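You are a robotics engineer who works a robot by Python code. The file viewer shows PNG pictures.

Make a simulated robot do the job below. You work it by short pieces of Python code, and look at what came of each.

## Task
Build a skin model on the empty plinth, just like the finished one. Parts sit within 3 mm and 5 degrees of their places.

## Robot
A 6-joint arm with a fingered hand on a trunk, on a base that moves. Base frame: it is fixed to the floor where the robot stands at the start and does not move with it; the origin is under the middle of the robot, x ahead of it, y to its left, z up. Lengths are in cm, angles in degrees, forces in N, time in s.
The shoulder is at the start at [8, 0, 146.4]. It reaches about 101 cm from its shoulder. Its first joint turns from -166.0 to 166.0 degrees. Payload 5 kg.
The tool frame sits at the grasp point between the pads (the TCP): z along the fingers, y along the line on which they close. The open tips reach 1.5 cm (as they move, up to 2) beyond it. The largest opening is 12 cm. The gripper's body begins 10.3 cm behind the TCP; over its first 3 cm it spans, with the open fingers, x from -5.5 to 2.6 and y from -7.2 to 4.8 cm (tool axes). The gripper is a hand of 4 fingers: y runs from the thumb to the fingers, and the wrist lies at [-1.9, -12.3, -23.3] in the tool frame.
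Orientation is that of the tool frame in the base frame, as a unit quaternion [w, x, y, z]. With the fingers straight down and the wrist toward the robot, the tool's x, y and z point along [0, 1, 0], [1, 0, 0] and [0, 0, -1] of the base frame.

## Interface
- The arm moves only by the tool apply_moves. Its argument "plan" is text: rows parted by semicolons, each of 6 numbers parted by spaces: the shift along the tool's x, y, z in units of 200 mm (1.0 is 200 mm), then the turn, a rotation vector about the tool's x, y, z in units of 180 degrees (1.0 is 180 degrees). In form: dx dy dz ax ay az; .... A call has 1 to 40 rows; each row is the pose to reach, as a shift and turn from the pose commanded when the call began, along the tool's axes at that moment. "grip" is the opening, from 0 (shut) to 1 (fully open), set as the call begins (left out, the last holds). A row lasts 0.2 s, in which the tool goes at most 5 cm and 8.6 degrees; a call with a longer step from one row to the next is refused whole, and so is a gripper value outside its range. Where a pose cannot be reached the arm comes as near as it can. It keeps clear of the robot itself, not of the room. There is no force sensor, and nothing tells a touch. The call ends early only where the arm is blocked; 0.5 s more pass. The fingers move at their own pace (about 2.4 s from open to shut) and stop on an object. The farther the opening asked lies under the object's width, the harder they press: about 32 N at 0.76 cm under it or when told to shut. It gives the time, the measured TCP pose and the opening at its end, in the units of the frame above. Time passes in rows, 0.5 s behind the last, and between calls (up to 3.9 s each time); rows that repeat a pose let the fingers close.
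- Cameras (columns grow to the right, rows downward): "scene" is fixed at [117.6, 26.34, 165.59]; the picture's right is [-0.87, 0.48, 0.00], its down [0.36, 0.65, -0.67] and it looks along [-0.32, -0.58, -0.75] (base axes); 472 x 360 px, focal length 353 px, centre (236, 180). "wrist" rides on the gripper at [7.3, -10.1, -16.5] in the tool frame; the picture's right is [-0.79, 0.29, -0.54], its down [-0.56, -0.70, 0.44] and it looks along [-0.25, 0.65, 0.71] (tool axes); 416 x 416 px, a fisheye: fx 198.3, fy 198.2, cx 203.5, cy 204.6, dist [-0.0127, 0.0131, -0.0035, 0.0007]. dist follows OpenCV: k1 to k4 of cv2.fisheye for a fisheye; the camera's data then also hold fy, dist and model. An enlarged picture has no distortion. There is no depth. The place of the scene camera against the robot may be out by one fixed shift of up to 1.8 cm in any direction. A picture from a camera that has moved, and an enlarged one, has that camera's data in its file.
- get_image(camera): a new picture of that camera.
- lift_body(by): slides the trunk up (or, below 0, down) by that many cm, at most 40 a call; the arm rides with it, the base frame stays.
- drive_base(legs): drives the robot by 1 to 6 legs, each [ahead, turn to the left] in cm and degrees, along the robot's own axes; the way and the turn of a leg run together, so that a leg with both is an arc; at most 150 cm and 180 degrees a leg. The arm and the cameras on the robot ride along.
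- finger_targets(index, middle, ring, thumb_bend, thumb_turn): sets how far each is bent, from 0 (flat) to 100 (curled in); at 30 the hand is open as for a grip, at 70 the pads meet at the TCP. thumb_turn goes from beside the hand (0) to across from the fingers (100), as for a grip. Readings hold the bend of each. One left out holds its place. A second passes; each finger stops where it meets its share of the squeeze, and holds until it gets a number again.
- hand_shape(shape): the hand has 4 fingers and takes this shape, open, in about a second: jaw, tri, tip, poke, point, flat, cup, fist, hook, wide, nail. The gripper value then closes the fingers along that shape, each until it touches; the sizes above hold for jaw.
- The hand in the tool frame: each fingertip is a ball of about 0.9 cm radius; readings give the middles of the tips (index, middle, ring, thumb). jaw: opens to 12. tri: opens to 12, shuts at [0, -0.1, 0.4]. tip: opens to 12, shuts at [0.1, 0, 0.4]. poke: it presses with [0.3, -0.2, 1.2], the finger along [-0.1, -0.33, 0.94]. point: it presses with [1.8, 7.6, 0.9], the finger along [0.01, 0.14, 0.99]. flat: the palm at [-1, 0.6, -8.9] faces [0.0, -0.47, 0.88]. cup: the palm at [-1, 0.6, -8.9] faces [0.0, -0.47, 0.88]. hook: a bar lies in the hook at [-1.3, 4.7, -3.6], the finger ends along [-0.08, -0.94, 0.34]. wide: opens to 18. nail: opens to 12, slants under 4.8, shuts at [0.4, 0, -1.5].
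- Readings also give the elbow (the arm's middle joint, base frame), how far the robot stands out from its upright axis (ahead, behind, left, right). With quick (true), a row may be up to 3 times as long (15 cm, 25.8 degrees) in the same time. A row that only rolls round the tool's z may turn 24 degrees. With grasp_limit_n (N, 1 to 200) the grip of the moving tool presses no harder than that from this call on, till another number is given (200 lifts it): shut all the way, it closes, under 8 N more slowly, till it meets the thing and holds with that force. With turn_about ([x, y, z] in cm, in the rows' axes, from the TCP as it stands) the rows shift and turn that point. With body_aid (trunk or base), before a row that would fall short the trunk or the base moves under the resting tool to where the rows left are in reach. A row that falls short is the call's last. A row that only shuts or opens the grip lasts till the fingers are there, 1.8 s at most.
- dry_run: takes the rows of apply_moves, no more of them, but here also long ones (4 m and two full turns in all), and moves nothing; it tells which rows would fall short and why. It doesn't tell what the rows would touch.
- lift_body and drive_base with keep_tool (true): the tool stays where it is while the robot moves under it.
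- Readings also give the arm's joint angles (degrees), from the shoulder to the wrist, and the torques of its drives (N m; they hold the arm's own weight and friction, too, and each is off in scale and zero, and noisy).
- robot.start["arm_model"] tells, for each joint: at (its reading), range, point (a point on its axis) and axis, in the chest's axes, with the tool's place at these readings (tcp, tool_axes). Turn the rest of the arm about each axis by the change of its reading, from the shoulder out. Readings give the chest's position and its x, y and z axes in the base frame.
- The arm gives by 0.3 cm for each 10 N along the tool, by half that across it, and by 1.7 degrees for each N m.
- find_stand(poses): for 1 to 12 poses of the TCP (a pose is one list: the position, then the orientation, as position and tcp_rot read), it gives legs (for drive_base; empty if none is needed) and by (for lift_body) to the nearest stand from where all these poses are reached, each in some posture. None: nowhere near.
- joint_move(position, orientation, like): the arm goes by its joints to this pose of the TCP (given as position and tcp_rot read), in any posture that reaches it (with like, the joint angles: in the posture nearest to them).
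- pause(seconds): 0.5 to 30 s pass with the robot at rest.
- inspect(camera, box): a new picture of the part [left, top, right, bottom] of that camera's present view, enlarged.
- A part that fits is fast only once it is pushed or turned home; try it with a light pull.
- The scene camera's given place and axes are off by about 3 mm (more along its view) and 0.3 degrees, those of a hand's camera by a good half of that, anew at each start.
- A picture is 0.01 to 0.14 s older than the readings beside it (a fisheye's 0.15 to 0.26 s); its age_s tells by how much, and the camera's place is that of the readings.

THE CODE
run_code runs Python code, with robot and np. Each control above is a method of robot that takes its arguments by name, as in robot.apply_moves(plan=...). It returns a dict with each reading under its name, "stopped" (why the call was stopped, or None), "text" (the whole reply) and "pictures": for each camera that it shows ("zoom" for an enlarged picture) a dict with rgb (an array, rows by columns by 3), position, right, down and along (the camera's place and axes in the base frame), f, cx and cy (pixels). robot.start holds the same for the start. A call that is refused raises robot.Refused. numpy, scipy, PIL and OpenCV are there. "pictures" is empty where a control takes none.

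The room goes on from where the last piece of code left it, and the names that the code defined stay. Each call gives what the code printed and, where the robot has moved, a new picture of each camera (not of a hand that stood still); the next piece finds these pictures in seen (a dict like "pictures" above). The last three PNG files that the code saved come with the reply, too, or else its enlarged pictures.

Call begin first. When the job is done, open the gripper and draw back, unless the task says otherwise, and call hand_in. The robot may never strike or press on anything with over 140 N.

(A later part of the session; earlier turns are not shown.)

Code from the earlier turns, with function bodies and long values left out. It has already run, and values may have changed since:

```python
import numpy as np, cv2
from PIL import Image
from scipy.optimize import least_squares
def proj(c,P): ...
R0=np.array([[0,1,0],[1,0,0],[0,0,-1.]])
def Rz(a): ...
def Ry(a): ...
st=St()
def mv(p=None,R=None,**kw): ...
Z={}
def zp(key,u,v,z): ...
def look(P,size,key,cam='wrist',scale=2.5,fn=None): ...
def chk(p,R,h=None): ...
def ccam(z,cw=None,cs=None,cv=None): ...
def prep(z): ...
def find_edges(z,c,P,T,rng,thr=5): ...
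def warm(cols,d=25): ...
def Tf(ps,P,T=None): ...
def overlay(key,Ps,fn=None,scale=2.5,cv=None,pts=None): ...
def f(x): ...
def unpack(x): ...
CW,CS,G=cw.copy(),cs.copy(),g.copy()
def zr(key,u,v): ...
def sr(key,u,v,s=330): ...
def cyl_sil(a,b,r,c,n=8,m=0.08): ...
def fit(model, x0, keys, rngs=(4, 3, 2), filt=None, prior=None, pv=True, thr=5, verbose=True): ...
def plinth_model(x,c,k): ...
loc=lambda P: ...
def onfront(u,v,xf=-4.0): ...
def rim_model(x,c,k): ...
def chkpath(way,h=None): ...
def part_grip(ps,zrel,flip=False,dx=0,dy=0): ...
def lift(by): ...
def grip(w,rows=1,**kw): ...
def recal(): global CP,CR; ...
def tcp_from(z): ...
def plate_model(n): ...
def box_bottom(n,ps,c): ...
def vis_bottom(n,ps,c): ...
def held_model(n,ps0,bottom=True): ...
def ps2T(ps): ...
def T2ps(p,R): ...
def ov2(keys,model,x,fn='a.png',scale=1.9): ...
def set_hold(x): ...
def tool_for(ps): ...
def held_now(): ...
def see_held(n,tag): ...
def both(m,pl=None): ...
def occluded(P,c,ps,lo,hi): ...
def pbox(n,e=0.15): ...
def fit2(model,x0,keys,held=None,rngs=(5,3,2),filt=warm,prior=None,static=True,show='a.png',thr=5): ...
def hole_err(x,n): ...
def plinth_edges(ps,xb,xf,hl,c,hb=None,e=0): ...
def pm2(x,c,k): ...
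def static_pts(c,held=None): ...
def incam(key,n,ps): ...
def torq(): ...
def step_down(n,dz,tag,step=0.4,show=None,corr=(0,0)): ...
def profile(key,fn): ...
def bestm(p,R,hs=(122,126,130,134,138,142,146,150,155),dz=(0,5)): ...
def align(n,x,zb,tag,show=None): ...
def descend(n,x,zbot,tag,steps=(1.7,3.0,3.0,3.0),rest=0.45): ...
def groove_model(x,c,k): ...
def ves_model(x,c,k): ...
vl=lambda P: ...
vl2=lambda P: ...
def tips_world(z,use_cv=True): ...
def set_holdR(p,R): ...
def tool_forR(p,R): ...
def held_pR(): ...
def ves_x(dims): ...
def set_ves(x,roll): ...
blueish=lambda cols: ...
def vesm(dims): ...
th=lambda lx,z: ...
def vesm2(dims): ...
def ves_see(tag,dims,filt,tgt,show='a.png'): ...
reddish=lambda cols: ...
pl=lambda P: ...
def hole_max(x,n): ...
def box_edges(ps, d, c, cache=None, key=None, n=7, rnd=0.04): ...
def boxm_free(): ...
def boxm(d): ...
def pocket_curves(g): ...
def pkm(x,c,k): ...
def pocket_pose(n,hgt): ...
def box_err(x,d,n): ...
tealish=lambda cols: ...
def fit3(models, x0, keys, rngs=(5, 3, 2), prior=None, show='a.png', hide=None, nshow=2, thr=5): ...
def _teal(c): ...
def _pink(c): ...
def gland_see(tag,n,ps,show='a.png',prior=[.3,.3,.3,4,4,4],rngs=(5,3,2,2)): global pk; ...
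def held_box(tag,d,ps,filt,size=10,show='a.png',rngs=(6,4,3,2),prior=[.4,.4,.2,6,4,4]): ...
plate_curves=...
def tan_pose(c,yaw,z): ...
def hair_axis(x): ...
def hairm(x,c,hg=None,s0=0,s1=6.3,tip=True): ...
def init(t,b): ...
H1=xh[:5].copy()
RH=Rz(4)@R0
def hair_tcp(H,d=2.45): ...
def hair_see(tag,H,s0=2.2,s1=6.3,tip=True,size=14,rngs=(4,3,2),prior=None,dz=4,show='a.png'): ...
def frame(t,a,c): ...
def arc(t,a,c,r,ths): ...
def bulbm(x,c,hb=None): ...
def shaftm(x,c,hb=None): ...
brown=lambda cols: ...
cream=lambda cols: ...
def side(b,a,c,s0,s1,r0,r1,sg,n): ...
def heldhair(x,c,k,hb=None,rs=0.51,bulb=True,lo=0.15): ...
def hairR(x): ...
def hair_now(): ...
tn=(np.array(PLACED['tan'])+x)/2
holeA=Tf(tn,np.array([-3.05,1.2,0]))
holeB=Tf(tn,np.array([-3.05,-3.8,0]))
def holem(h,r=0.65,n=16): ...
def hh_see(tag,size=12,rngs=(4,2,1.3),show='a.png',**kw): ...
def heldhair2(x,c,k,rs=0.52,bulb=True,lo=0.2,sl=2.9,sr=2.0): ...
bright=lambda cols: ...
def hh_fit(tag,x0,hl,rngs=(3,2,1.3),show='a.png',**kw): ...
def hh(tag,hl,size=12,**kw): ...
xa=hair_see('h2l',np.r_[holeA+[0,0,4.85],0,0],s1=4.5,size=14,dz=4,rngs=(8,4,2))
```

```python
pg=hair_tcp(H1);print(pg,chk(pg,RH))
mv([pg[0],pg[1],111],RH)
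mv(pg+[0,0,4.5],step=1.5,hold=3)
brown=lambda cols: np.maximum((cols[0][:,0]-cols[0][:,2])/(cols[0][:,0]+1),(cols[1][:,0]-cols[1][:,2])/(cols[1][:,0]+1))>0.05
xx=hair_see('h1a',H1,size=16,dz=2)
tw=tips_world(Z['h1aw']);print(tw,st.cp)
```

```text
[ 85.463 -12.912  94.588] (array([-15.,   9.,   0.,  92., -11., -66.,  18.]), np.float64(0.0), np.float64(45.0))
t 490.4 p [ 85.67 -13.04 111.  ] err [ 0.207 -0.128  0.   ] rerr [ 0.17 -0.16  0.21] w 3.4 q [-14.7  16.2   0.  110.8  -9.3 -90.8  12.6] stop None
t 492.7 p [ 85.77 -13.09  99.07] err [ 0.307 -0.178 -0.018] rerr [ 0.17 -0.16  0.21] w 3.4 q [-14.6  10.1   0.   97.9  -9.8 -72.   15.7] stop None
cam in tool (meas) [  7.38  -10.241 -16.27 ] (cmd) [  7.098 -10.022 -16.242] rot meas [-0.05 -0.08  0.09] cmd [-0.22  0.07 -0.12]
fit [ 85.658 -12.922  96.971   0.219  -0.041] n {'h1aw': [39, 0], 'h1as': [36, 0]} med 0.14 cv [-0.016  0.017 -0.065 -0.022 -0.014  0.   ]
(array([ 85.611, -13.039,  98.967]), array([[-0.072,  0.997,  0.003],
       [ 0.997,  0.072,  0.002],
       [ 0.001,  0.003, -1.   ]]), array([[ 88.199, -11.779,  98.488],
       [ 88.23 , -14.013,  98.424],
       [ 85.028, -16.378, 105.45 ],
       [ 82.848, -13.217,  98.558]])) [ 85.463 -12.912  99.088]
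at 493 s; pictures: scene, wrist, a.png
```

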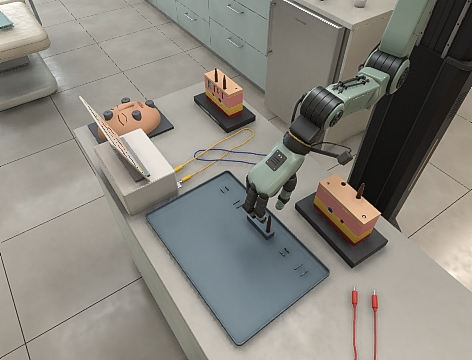

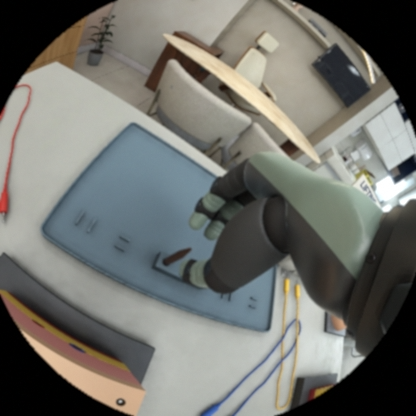

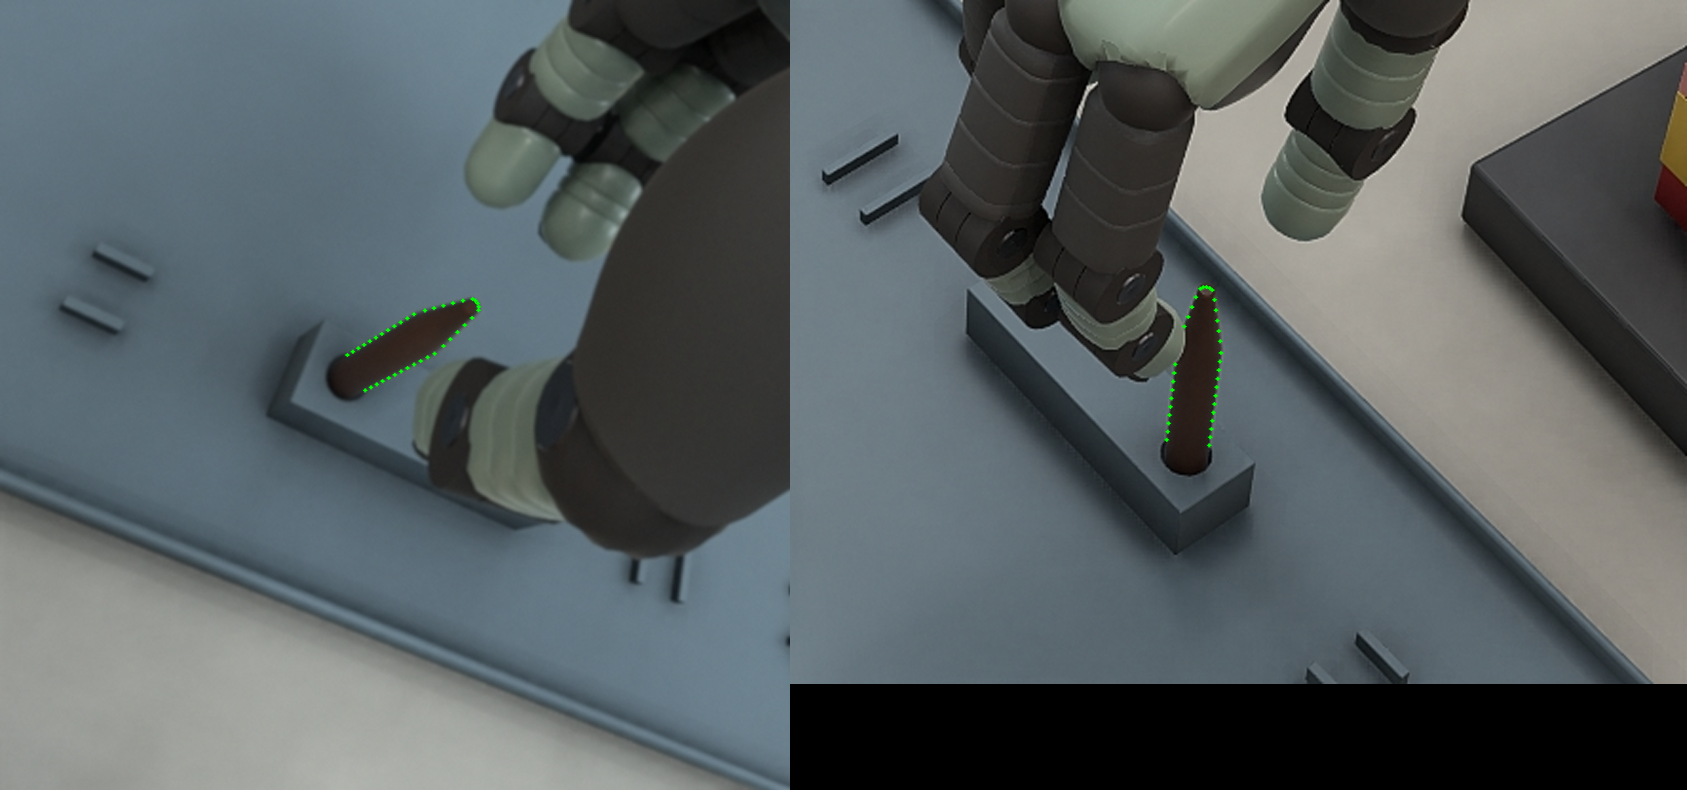

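```python
H1=xx.copy()
mv(np.r_[st.cp[:2]+[-0.21,0.085],94.38],step=0.8,hold=2)
grip(1.8,rows=2,grasp_limit_n=6)
grip(0,rows=4,grasp_limit_n=6)
mv(st.cp+np.array([0,0,1.2]),step=0.3,hold=2)
print(st.r['width'],st.r['fingertips'])
c=np.array([85.66,-12.9,93.5])
look(c,10,'h1bw');look(c,10,'h1bs',cam='scene')
```

```text
t 494.5 p [ 85.53 -12.82  94.35] err [ 0.277  0.007 -0.03 ] rerr [ 0.09 -0.24  0.21] w 3.4 q [-14.9   8.9   0.   91.6 -10.5 -64.7  17.5] stop None
w 1.74 tips [[1.08, 1.77, 0.54], [-1.09, 1.75, 0.52], [-3.27, -0.83, -6.56], [-0.03, -1.8, 0.3]] bend [64.0, 65.0, 95.0, 64.0, 100.0]
w 0.14 tips [[1.09, 0.47, 0.5], [-1.21, 0.81, 0.44], [-3.24, -0.72, -7.54], [0.14, -1.08, 0.28]] bend [70.0, 70.0, 100.0, 68.0, 100.0]
t 499.8 p [ 85.43 -12.91  95.51] err [ 0.177 -0.083 -0.07 ] rerr [ 0.17 -0.32  0.21] w 0.14 q [-14.9   9.    0.   93.4 -10.3 -66.5  17. ] stop None
0.14 [[1.09, 0.47, 0.5], [-1.21, 0.81, 0.44], [-3.33, -0.54, -7.79], [0.14, -1.08, 0.28]]
at 500 s; pictures: scene, wrist, h1bw.png, h1bs.png
```

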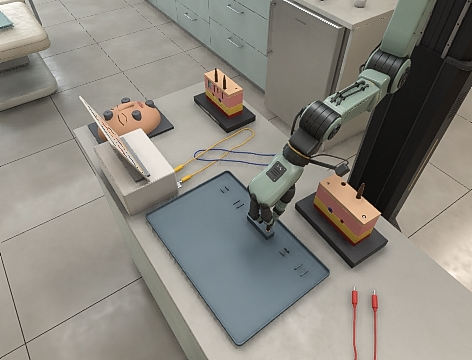

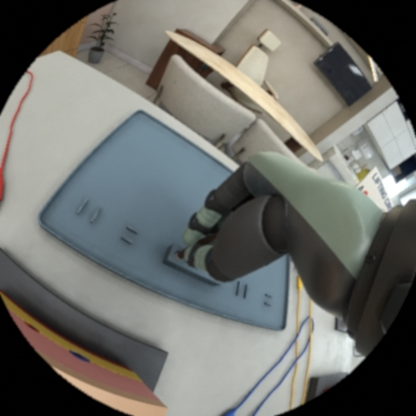

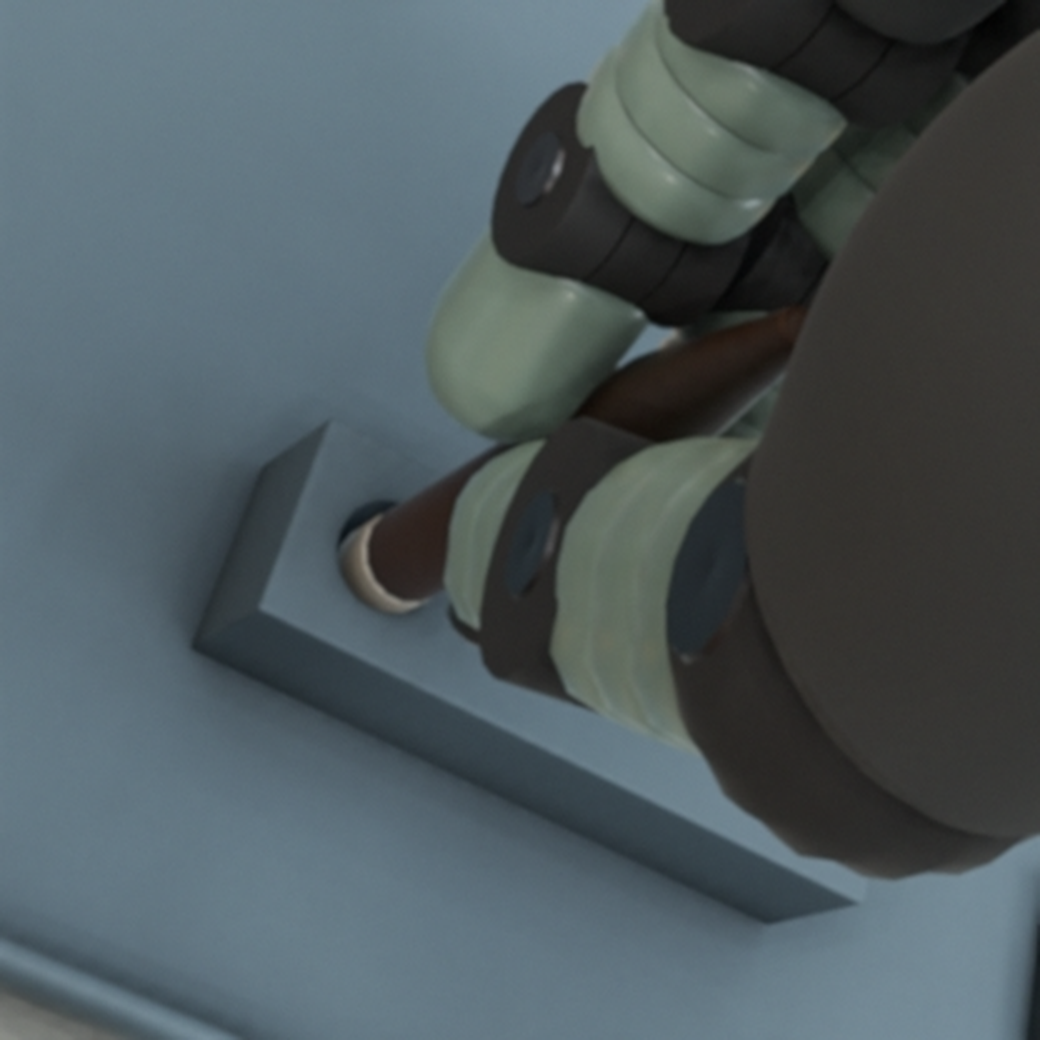

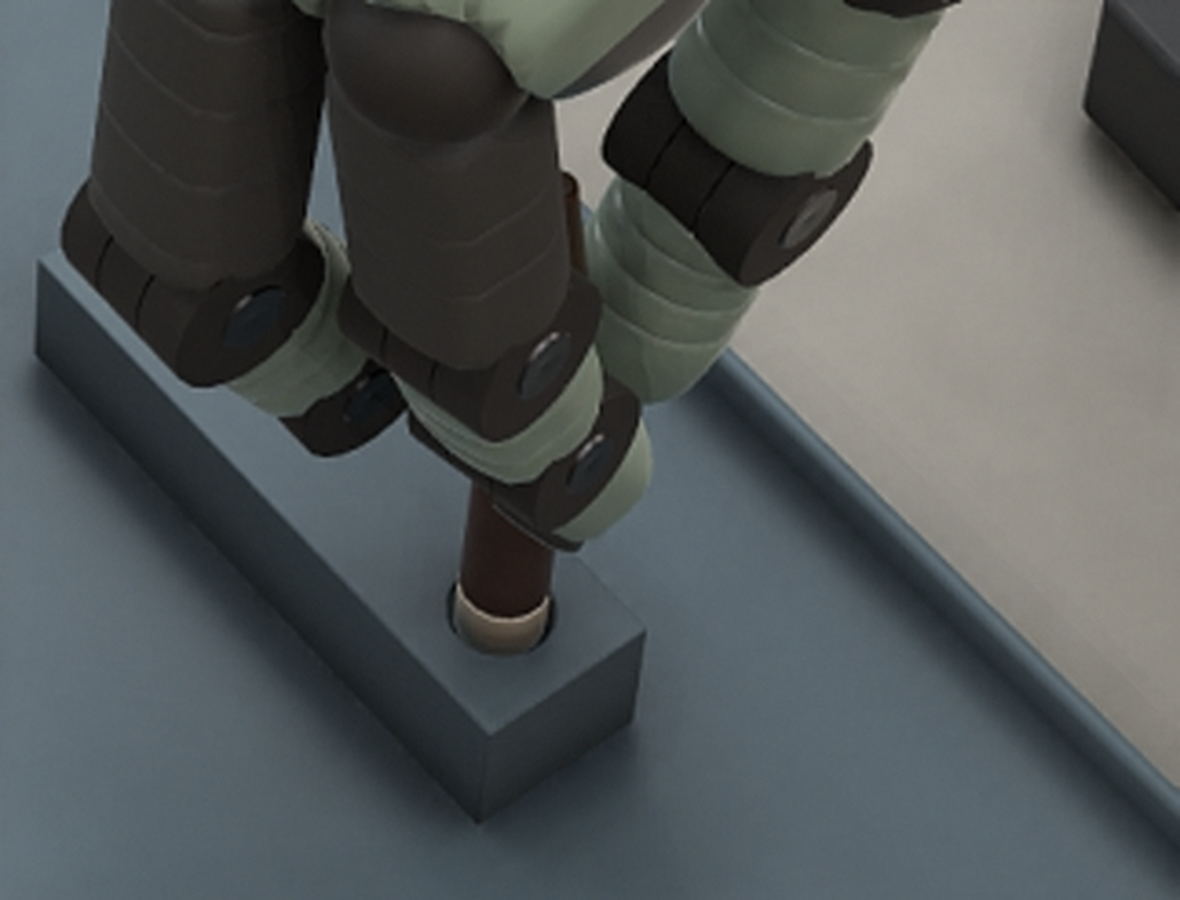

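```python
mv(st.cp+np.array([0,0,1.5]),step=0.3,hold=2)
st.hp=np.array([-0.12,0.25,4.72]);x0=hair_now();x0[3:]=[1.5,0.5]
c=np.array([85.66,-12.9,93.5]);look(c,10,'h1cw',fn='tmp.jpg');look(c,10,'h1cs',cam='scene',fn='tmp.jpg')
xb=fit3([(lambda x,c,k:heldhair2(x,c,k,sl=2.0,sr=1.1),None)],x0,['h1cw','h1cs'],rngs=(6,3,1.5),thr=3,prior=[.3,.3,.3,3,3],show='b.png')
set_holdR(xb[:3],hairR(xb))
p1,R1=tool_forR(holeB+[0,0,2.3],np.eye(3));print(p1,chk(p1,R1))
mv(st.cp+[0,0,3],step=0.8)
mv([st.cp[0],st.cp[1],p1[2]+1.5],R1,step=1.2)
mv(p1+[0,0,1.5],step=1.2)
mv(p1,step=0.5,hold=3)
print(st.r['width'],st.r['fingertips'])
xa=hh('h1d',-3.8,rngs=(5,3,1.5))
```

```text
t 501.3 p [ 85.39 -12.78  97.  ] err [ 0.137  0.047 -0.08 ] rerr [ 0.17 -0.32  0.21] w 0.1 q [-15.    9.4   0.   95.5 -10.2 -68.9  16.7] stop None
fit [ 85.44  -13.003  92.141   1.243   0.856] n {'h1cw': [28, 0], 'h1cs': [27, 0]} med 0.09 cv [-0.031 -0.016 -0.046 -0.006 -0.04   0.011]
in hand [-0.189  0.174  4.939] [-0.812  1.272 -4.   ]
[ 65.79  -10.116 107.593] (array([-34.,  -8.,   0., 134., -20., -92.,  29.]), np.float64(0.0), np.float64(13.0))
t 502.5 p [ 85.45 -12.9  100.  ] err [ 0.197 -0.073 -0.08 ] rerr [ 0.17 -0.32  0.21] w 0.1 q [-15.   10.1   0.   99.6  -9.9 -73.7  15.8] stop None
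t 504.5 p [ 85.36 -12.99 109.17] err [ 0.107 -0.163  0.077] rerr [ 0.32  0.15 -0.02] w 0.1 q [-14.5  13.7   0.  110.5  -8.8 -86.9  13.5] stop None
t 508.3 p [ 65.93 -10.3  109.06] err [ 0.14  -0.184 -0.033] rerr [ 0.33 -0.18 -0.03] w 0.1 q [-33.7  -7.2   0.  135.6 -20.2 -94.6  27.5] stop None
t 509.6 p [ 66.02 -10.13 107.51] err [ 0.23  -0.014 -0.083] rerr [ 0.24  0.06 -0.02] w 0.03 q [-33.7  -8.3   0.  133.7 -20.  -91.9  28.4] stop None
0.03 [[1.16, 0.46, 0.47], [-1.18, 0.81, 0.51], [-3.33, -0.46, -7.74], [-0.07, -1.08, 0.3]]
cam in tool (meas) [  7.158 -10.2   -16.513] (cmd) [  7.063  -9.956 -16.464] rot meas [-0.03  0.14 -0.03] cmd [ 0.01  0.38 -0.  ]
pred [ 66.084 -10.219 102.657  -0.      0.   ]
fit [ 66.109 -10.24  102.85    0.67   -0.327  68.873  -6.21  100.369   3.77 ] n {'h1dw': [24, 38, 14], 'h1ds': [30, 46, 0]} med 0.14 cv [-0.049 -0.024 -0.085 -0.027  0.093 -0.138]
bulb foot - hole [ 0.019 -0.033  1.581] tilt [ 0.67  -0.327]
at 510 s; pictures: scene, wrist, b.png, a.png
```

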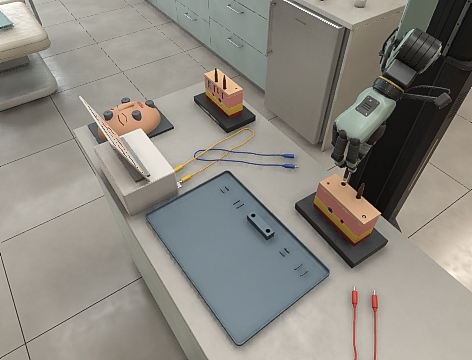

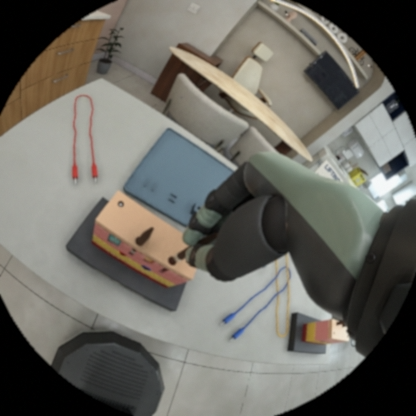

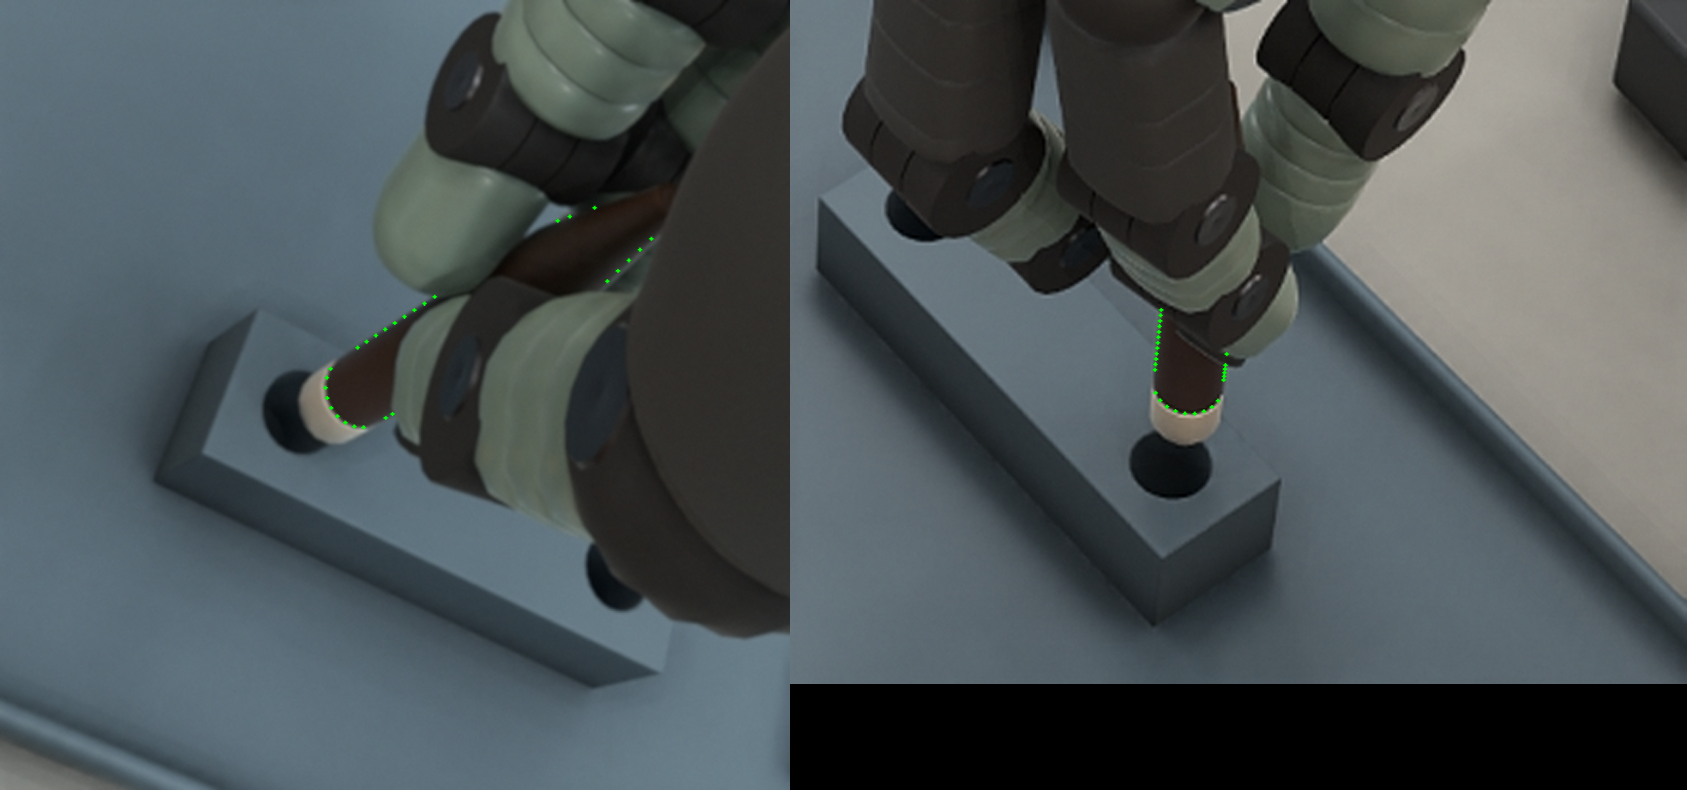

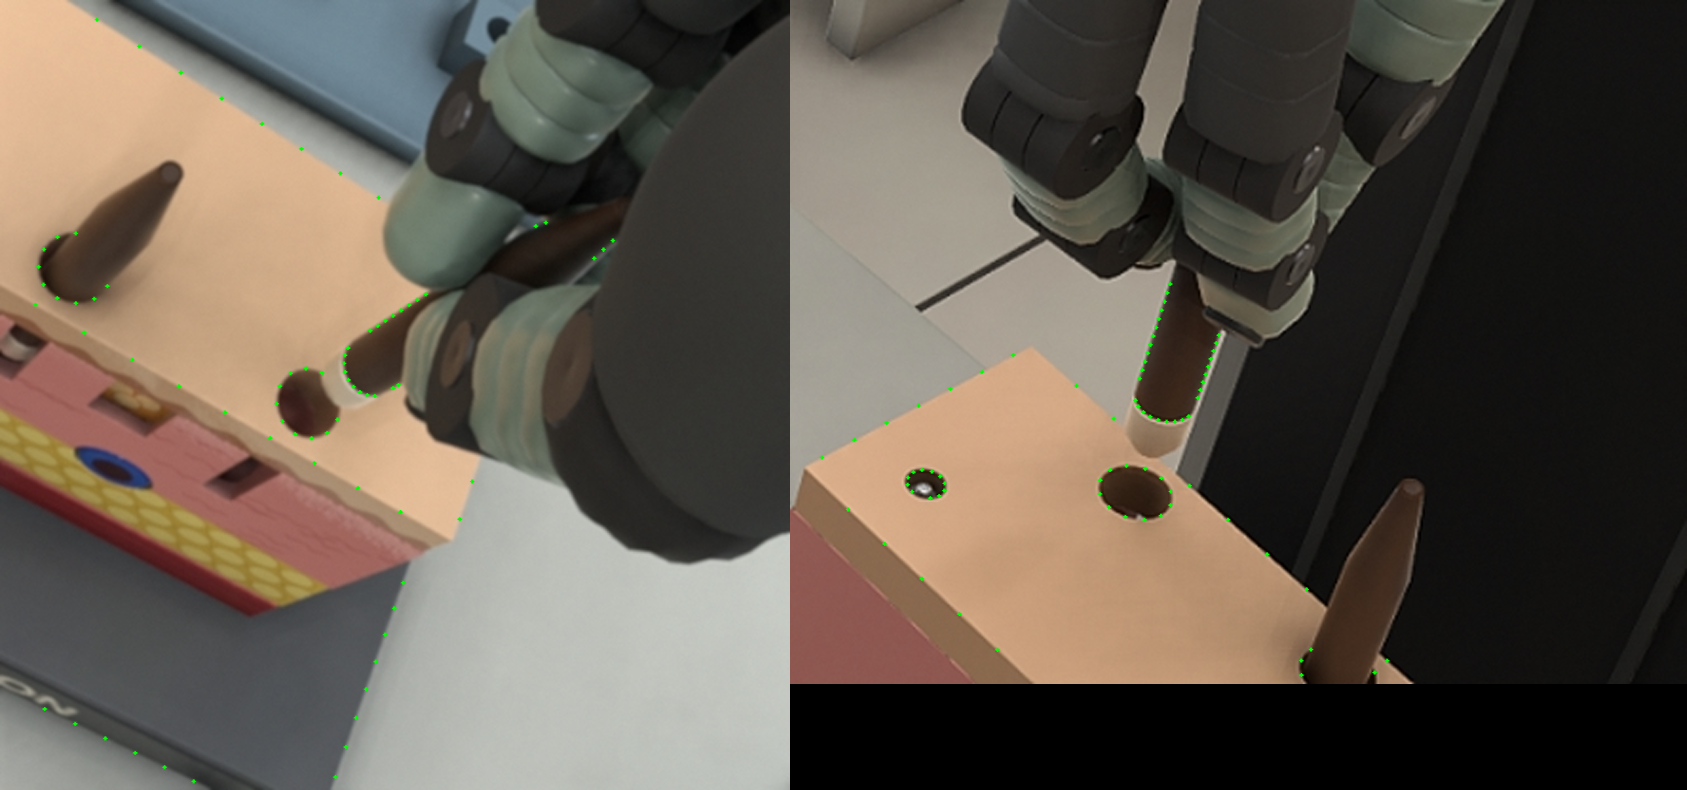

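```python
set_holdR(xa[:3],hairR(xa))
mv(st.cp+[0,0,-1.2],step=0.3,hold=3)
xa=hh('h1e',-3.8)
```

```text
in hand [-0.23   0.209  4.758] [-0.462  1.93  -4.008]
t 511.1 p [ 65.95 -10.09 106.27] err [ 0.16   0.026 -0.123] rerr [ 0.24  0.06 -0.02] w 0.02 q [-33.7  -9.4   0.  132.3 -20.  -89.6  29.4] stop None
cam in tool (meas) [  7.163 -10.248 -16.594] (cmd) [  7.111 -10.072 -16.506] rot meas [-0.07  0.12 -0.06] cmd [-0.02  0.36 -0.03]
pred [ 66.118 -10.26  101.638   0.67   -0.327]
fit [ 66.06  -10.236 101.617   0.501  -0.087  68.877  -6.203 100.375   3.785] n {'h1ew': [26, 32, 14], 'h1es': [30, 50, 0]} med 0.16 cv [-0.052 -0.007  0.048 -0.055  0.083 -0.102]
bulb foot - hole [-0.032 -0.039  0.342] tilt [ 0.501 -0.087]
at 511 s; pictures: scene, wrist, a.png
```

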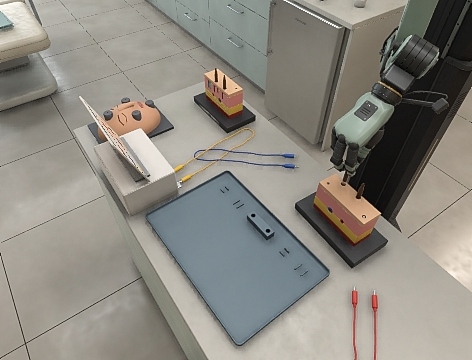

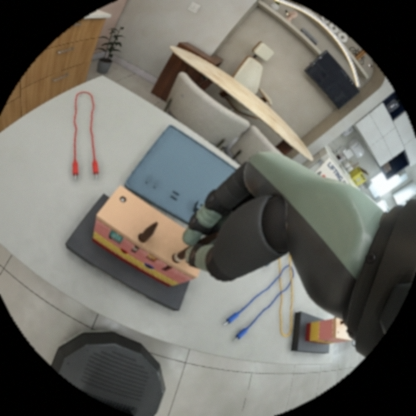

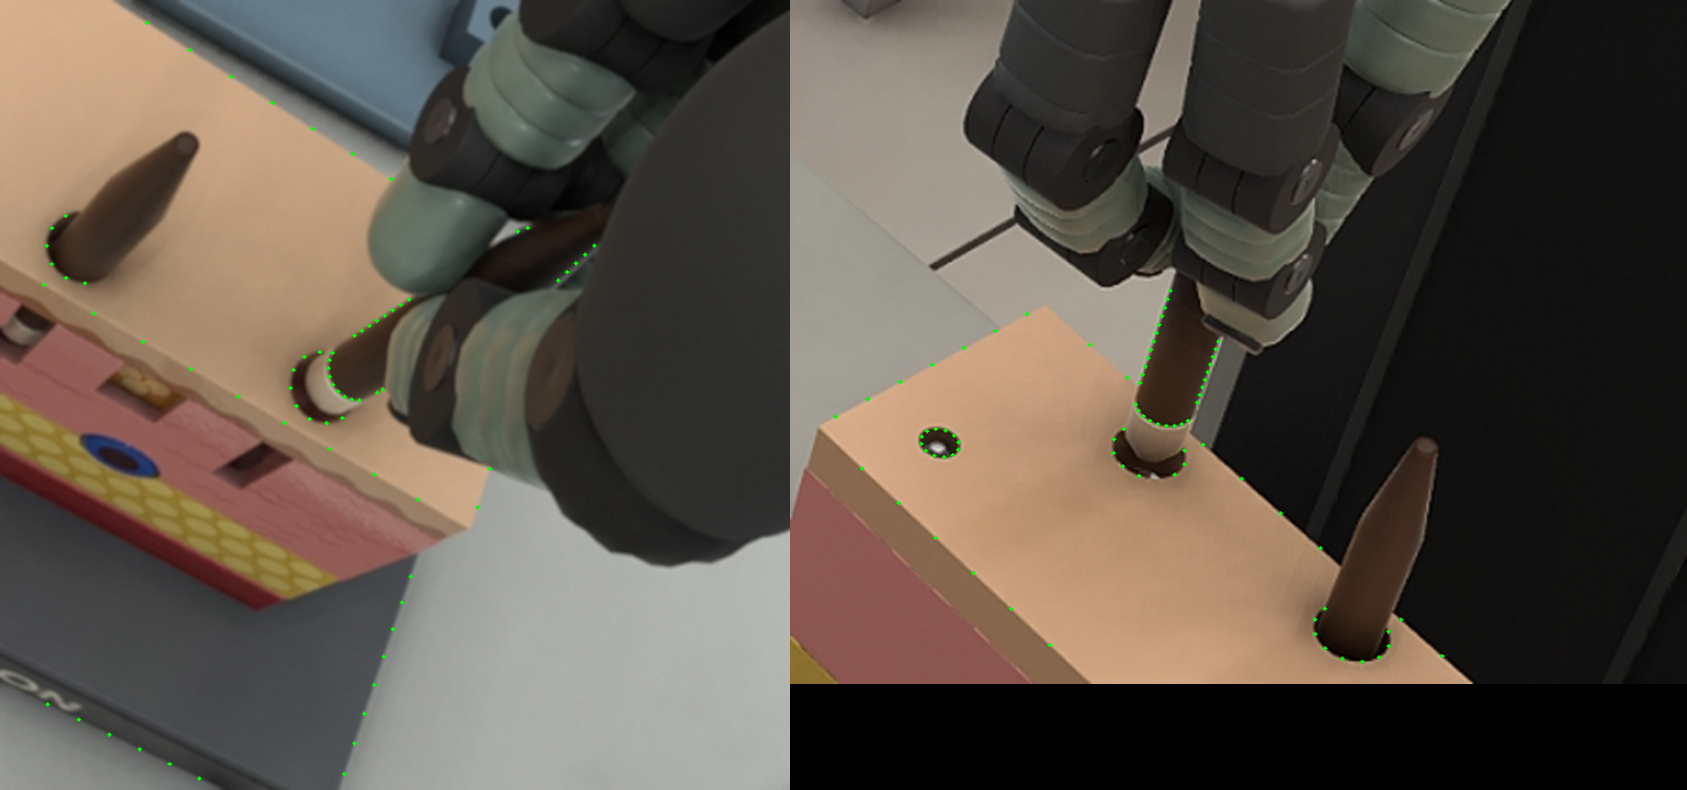

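```python
set_holdR(xa[:3],hairR(xa))
mv(st.cp+[0.02,0.01,-1.0],step=0.2,hold=2)
xa=hh('h1f',-3.8)
ok=abs(xa[2]-100.6)<0.15
if ok:
    mv(st.cp+[0,0,-1.5],step=0.25,hold=3)
    print(st.r['width'],st.r['fingertips'],torq())
    look(holeB+[0,0,0.5],11,'h1gw')
```

```text
in hand [-0.23   0.156  4.796] [-0.708  1.769 -4.004]
t 512.8 p [ 66.09 -10.18 105.3 ] err [ 0.28  -0.074 -0.093] rerr [ 0.24  0.06 -0.02] w 0.02 q [-33.7  -9.9   0.  130.9 -20.  -87.7  30. ] stop None
cam in tool (meas) [  7.262 -10.286 -16.353] (cmd) [  7.103  -9.997 -16.294] rot meas [-0.03  0.01 -0.  ] cmd [0.01 0.25 0.03]
pred [ 66.085 -10.253 100.599   0.501  -0.087]
fit [ 66.167 -10.194 100.603   0.521  -0.029  68.863  -6.21  100.355   3.754] n {'h1fw': [25, 31, 14], 'h1fs': [30, 52, 0]} med 0.15 cv [-0.005 -0.129 -0.119  0.028  0.116 -0.09 ]
bulb foot - hole [ 0.09   0.008 -0.652] tilt [ 0.521 -0.029]
t 514.7 p [ 66.04 -10.11 103.94] err [ 0.23  -0.004  0.047] rerr [ 0.24  0.06 -0.02] w 0.02 q [-33.7 -10.9   0.  129.1 -20.1 -85.2  30.9] stop None
0.02 [[1.16, 0.46, 0.47], [-1.18, 0.81, 0.51], [-3.33, -0.46, -7.74], [0.01, -1.13, 0.35]] [ 0.06  5.89 -2.13 10.62 -0.4   1.6   0.36]
at 515 s; pictures: scene, wrist, a.png, h1gw.png
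```

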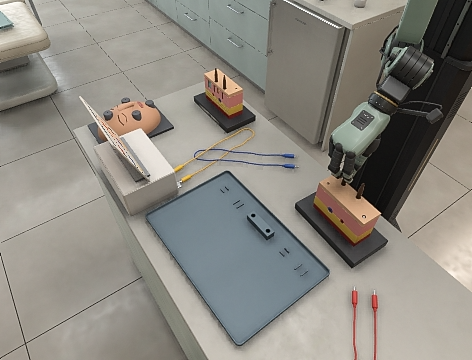

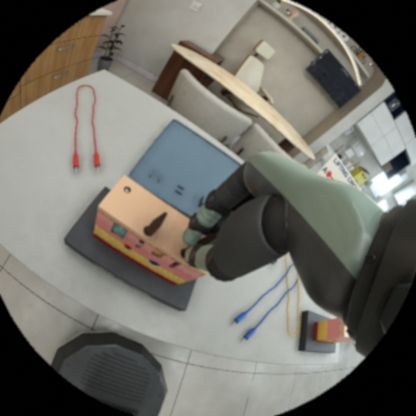

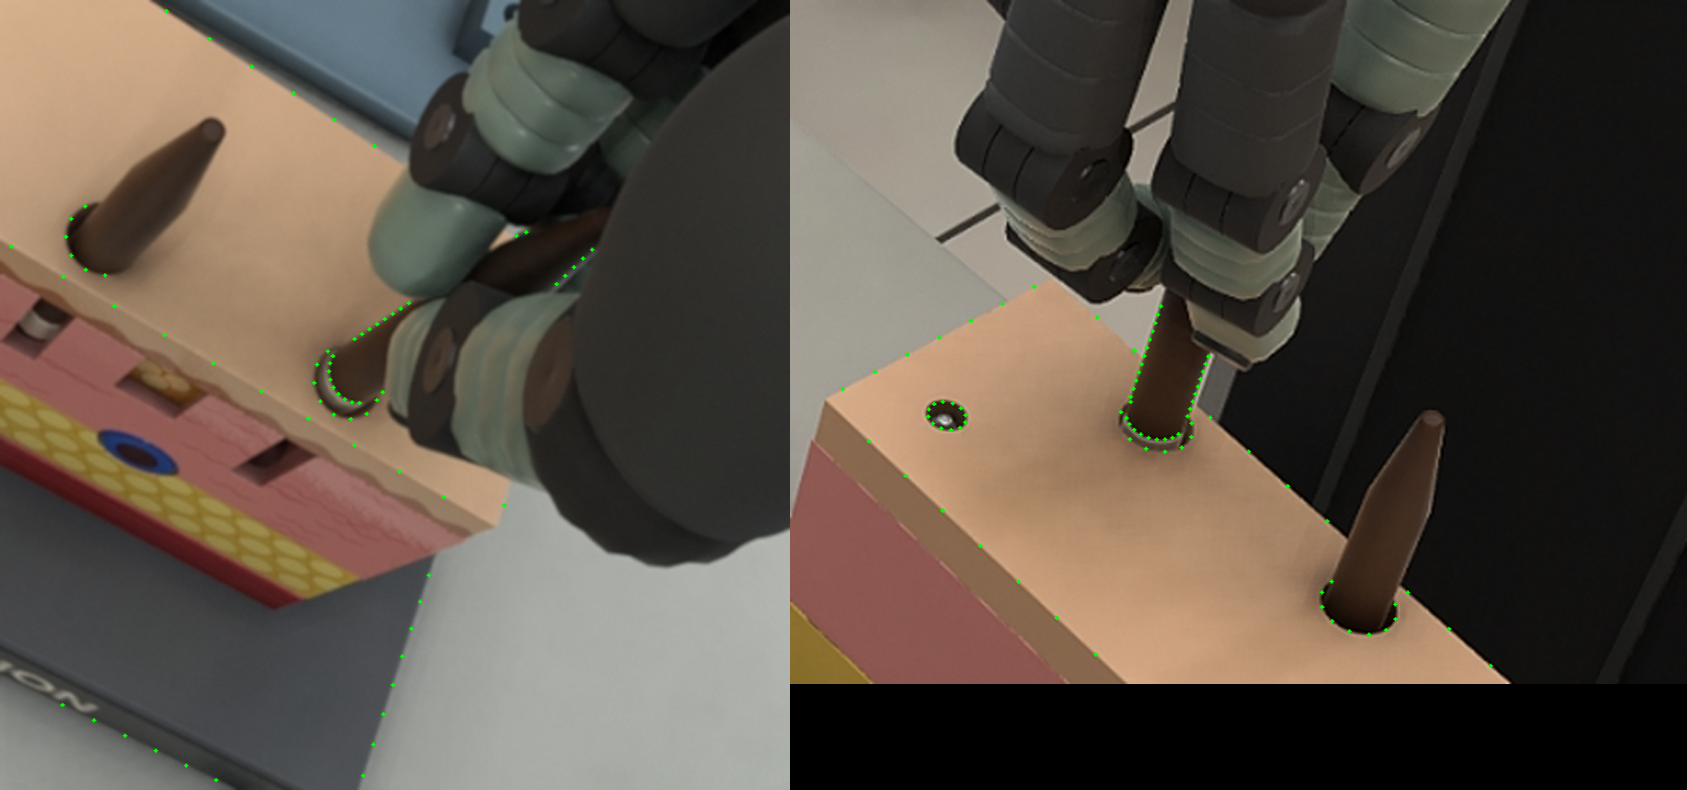

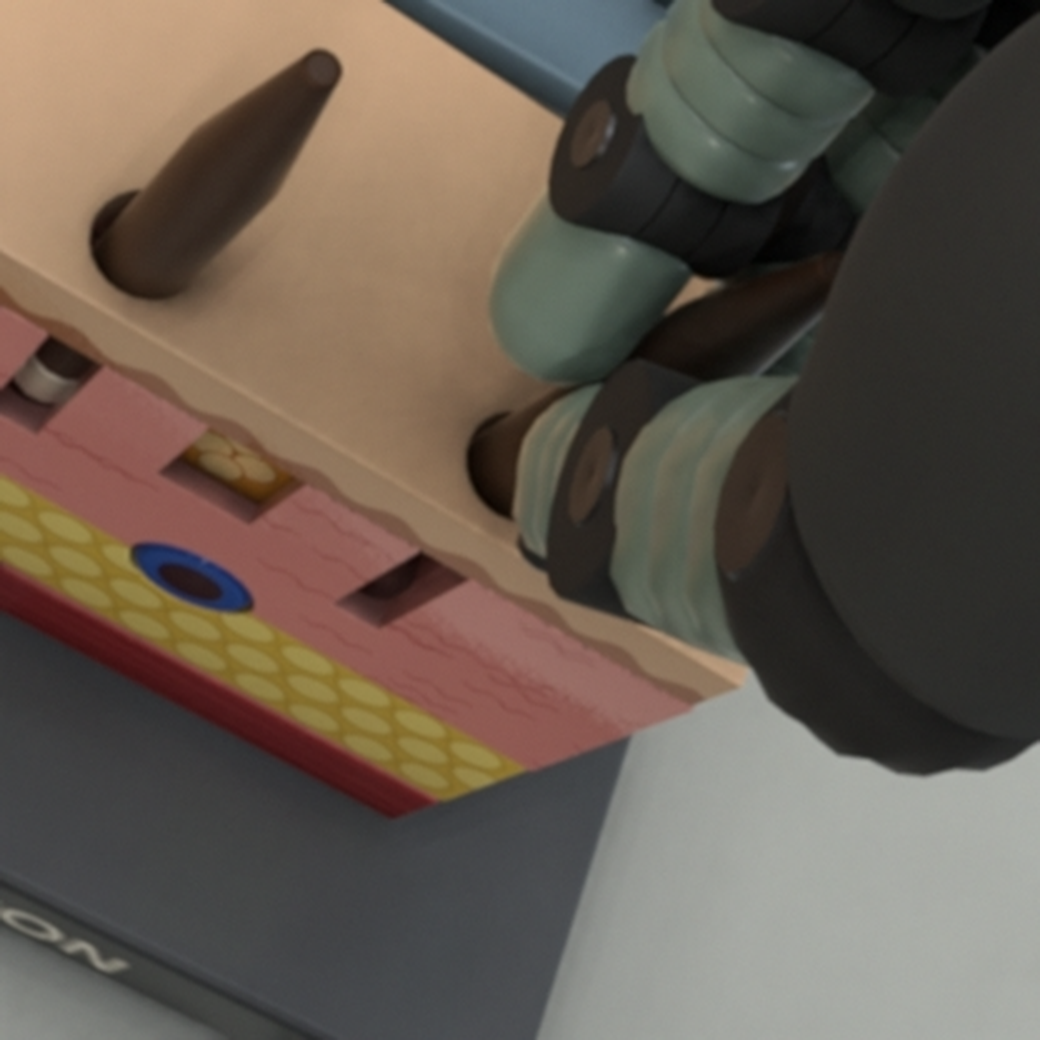

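```python
mv(st.cp+[-0.03,0.0,-1.5],step=0.25,hold=3)
print(st.r['width'],st.r['fingertips'],torq())
grip(3.4,rows=3)
mv(st.cp+[0,0,6.0],step=1.0)
mv([66,-17,110],Rz(4)@R0,hold=3)
c=(holeA+holeB)/2
look(c+[0,0,-1],22,'g1w',fn='tmp.jpg');look(c+[0,0,0],20,'g1s',cam='scene',fn='tmp.jpg')
xx=fit3([(lambda x,c,k:hairm(x[:5],c,None,2.2,4.4),None),(lambda x,c,k:hairm(x[5:10],c,None,2.2,4.4),None),(lambda x,c,k:Tf(x[10:16],*plate_curves('tan',G)),bright)],np.r_[holeA+[-.1,-.07,4.83],0,0,holeB+[0,0,4.83],0,0,tn],['g1w','g1s'],rngs=(5,3,1.5),thr=3)
print(xx[:3]-holeA,xx[3:5],xx[5:8]-holeB,xx[8:10],xx[10:])
```

```text
t 516.8 p [ 66.01 -10.08 102.5 ] err [0.23  0.026 0.107] rerr [ 0.24  0.06 -0.02] w 0.02 q [-33.7 -11.6   0.  127.1 -20.2 -82.5  31.9] stop None
0.02 [[1.16, 0.46, 0.47], [-1.18, 0.81, 0.51], [-3.33, -0.46, -7.74], [0.01, -1.13, 0.35]] [ 0.54  5.97 -2.61  9.94 -0.5   1.5   0.38]
w 3.52 tips [[1.22, 2.52, 0.53], [-1.05, 2.64, 0.37], [-3.37, -0.89, -6.69], [0.08, -2.73, 0.35]] bend [58.0, 59.0, 95.0, 58.0, 100.0]
t 520.3 p [ 65.98 -10.27 108.17] err [ 0.2   -0.164 -0.223] rerr [ 0.32 -0.01 -0.02] w 3.52 q [-33.7  -7.9   0.  134.6 -20.  -93.1  28. ] stop None
t 521.5 p [ 66.21 -17.01 109.72] err [ 0.21 -0.01 -0.28] rerr [ 0.25 -0.07  0.13] w 3.52 q [-20.8 -10.5   0.  140.5 -12.8 -94.8  16.9] stop None
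fit [ 65.665  -5.304 105.191   3.177   2.044  66.213 -10.286 105.167   1.658  -0.503  68.889  -6.215 100.371   3.789   0.065   0.071] n {'g1w': [34, 38, 83, 38], 'g1s': [39, 39, 80, 0]} med 0.16 cv [ 0.146 -0.036 -0.082 -0.026 -0.104  0.029]
[-0.096 -0.075  4.834] [3.177 2.044] [ 0.129 -0.067  4.81 ] [ 1.658 -0.503] [ 68.889  -6.215 100.371   3.789   0.065   0.071]
at 522 s; pictures: scene, wrist, a.png
```

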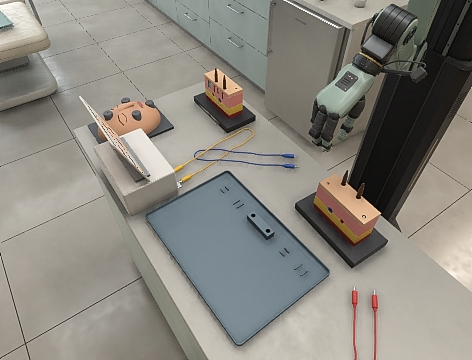

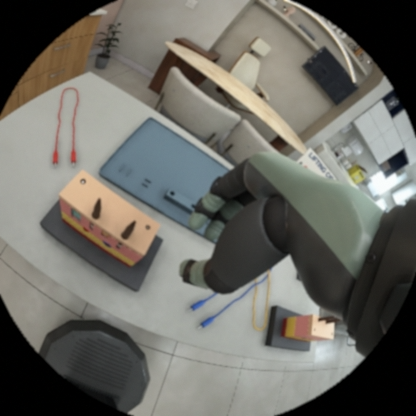

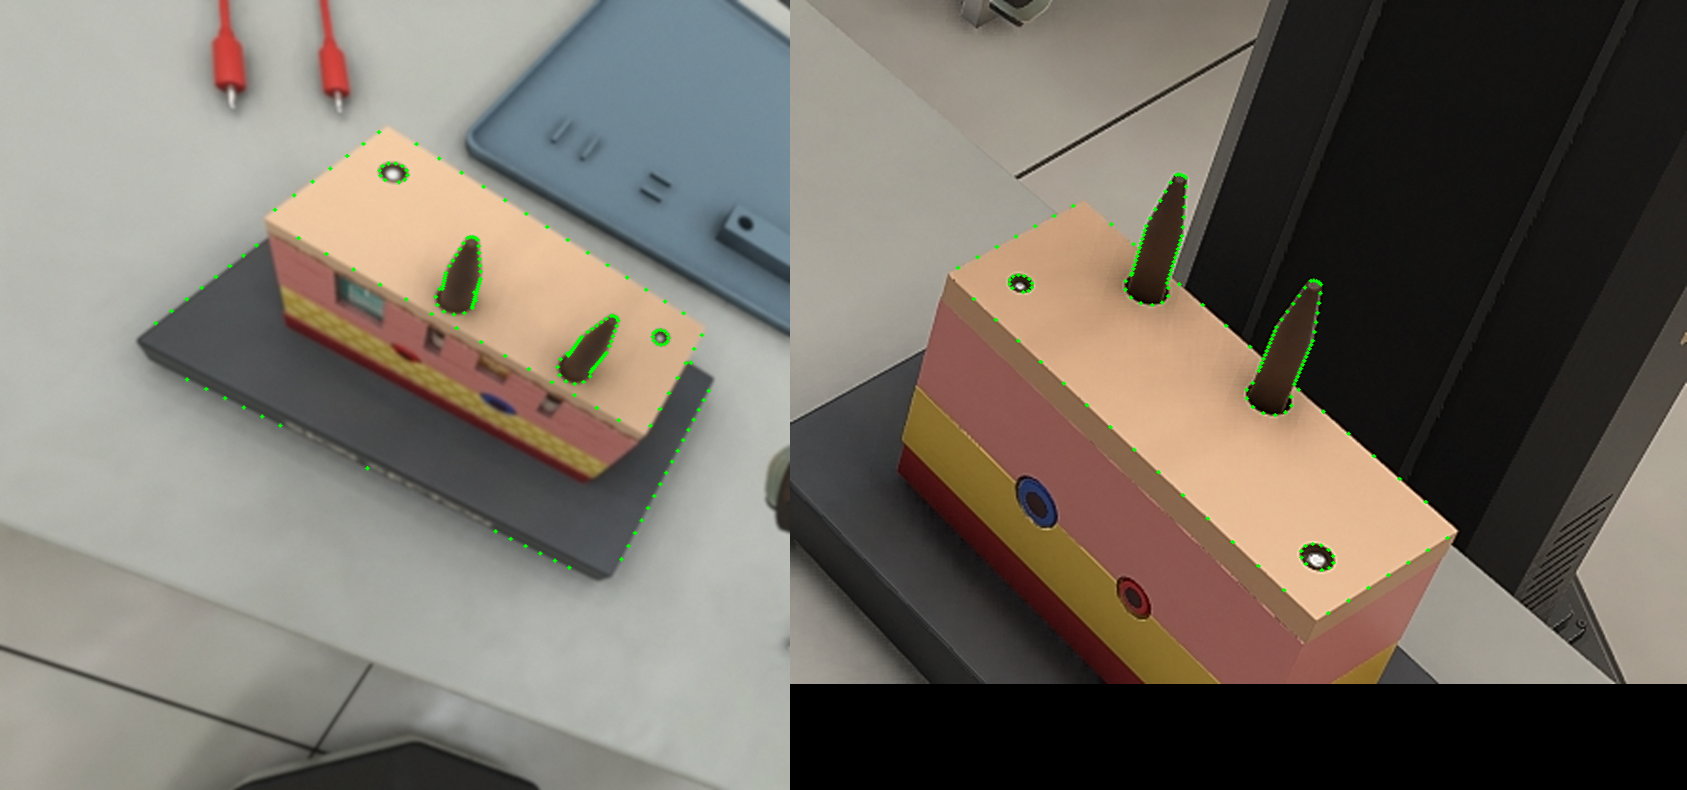

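```python
for pp,a in (([66,-19,106],0),([67,-19,106],-15),([68,-18,107],-20),([68,-17,108],-25)):
    print(pp,a,chk(np.array(pp,float),Rz(4)@Ry(a)@R0),(Rz(4)@Ry(a)@R0)[:,2])
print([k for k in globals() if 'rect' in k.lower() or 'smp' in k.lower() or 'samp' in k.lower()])
```

```text
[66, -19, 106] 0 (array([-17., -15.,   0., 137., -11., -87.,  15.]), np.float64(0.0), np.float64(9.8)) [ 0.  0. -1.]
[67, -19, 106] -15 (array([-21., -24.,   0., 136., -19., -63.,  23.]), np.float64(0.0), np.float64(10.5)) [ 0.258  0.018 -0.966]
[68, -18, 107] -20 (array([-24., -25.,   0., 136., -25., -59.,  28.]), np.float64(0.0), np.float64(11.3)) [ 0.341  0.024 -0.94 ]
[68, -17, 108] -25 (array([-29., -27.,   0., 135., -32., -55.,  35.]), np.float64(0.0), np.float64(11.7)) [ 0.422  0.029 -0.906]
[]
at 522 s; pictures: none, as the robot has not moved
```

```python
mv([68,-18.5,108],Rz(4)@Ry(-25)@R0,step=1.5,astep=4,hold=3)
look(Tf(tn,np.array([-4,0,-3.5])),22,'fin_w')
look([69.7,-65.4,96.5],20,'fin_smp',cam='scene',fn='tmp.jpg')
xf=fit3([(lambda x,c,k:Tf(np.r_[x[:4],0,0],*plate_curves('tan',G)),bright)],tn[:4],['fin_w'],rngs=(5,3,1.5),prior=[.02,.02,.02,.1],show=None)
# sample pose from the corners of its top
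cs=np.array([zp('smp_s',*uv,100.36) for uv in ((258,340),(595,626),(785,547),(444,270))]);print(cs)
loc=np.array([[-4,7.5],[-4,-7.5],[1.6,-7.5],[1.6,7.5]])
s=least_squares(lambda q:(Tf(np.r_[q[:2],100.36,q[2],0,0],np.c_[loc,np.zeros(4)])-cs).ravel(),[69,-65,185.]);print(s.x,abs(s.fun).max())
xs=fit3([(lambda x,c,k:Tf(np.r_[x[:4],0,0],*plate_curves('tan',G)),bright)],np.r_[s.x[:2],100.36,s.x[2]],['fin_smp'],rngs=(4,2,1.5),prior=[1,1,.02,3],show=None)
def front(key,ps,xl=-4.0,sc=45):
    yy,zz_=np.meshgrid(np.arange(9,-9,-1/sc),np.arange(6,-11.5,-1/sc));P=Tf(np.r_[ps[:4],0,0],np.c_[np.full(yy.size,xl),yy.ravel(),zz_.ravel()])
    u=proj(ccam(Z[key],cv=Z[key].get('cv')),P)-.5
    return cv2.remap(Z[key]['rgb'],u[:,0].reshape(yy.shape).astype('f4'),u[:,1].reshape(yy.shape).astype('f4'),cv2.INTER_CUBIC)
Image.fromarray(np.hstack([front('fin_w',xf),front('fin_smp',xs)])).save('cmp.png')
```

```text
t 522.3 p [ 66.72 -17.29 109.23] err [-1.28  1.21  1.23] rerr [-1.06 17.82  0.27] w 3.52 q [-22.3 -15.8   0.  140.6 -16.  -83.4  19.2] stop None
fit [ 68.83   -6.249 100.358   3.712] n {'fin_w': [83, 35]} med 0.3 cv [ 0.085 -0.054 -0.238 -0.411 -0.168 -0.048]
[[ 74.785 -71.907 100.36 ]
 [ 73.162 -57.072 100.36 ]
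 [ 67.681 -57.723 100.36 ]
 [ 69.218 -72.579 100.36 ]]
[ 70.018 -64.949 186.167] 0.06886257180966027
fit [ 70.019 -65.001 100.36  185.92 ] n {'fin_smp': [73, 0]} med 0.08 cv [0. 0. 0. 0. 0. 0.]
at 522 s; pictures: scene, wrist, fin_w.png, cmp.png
```

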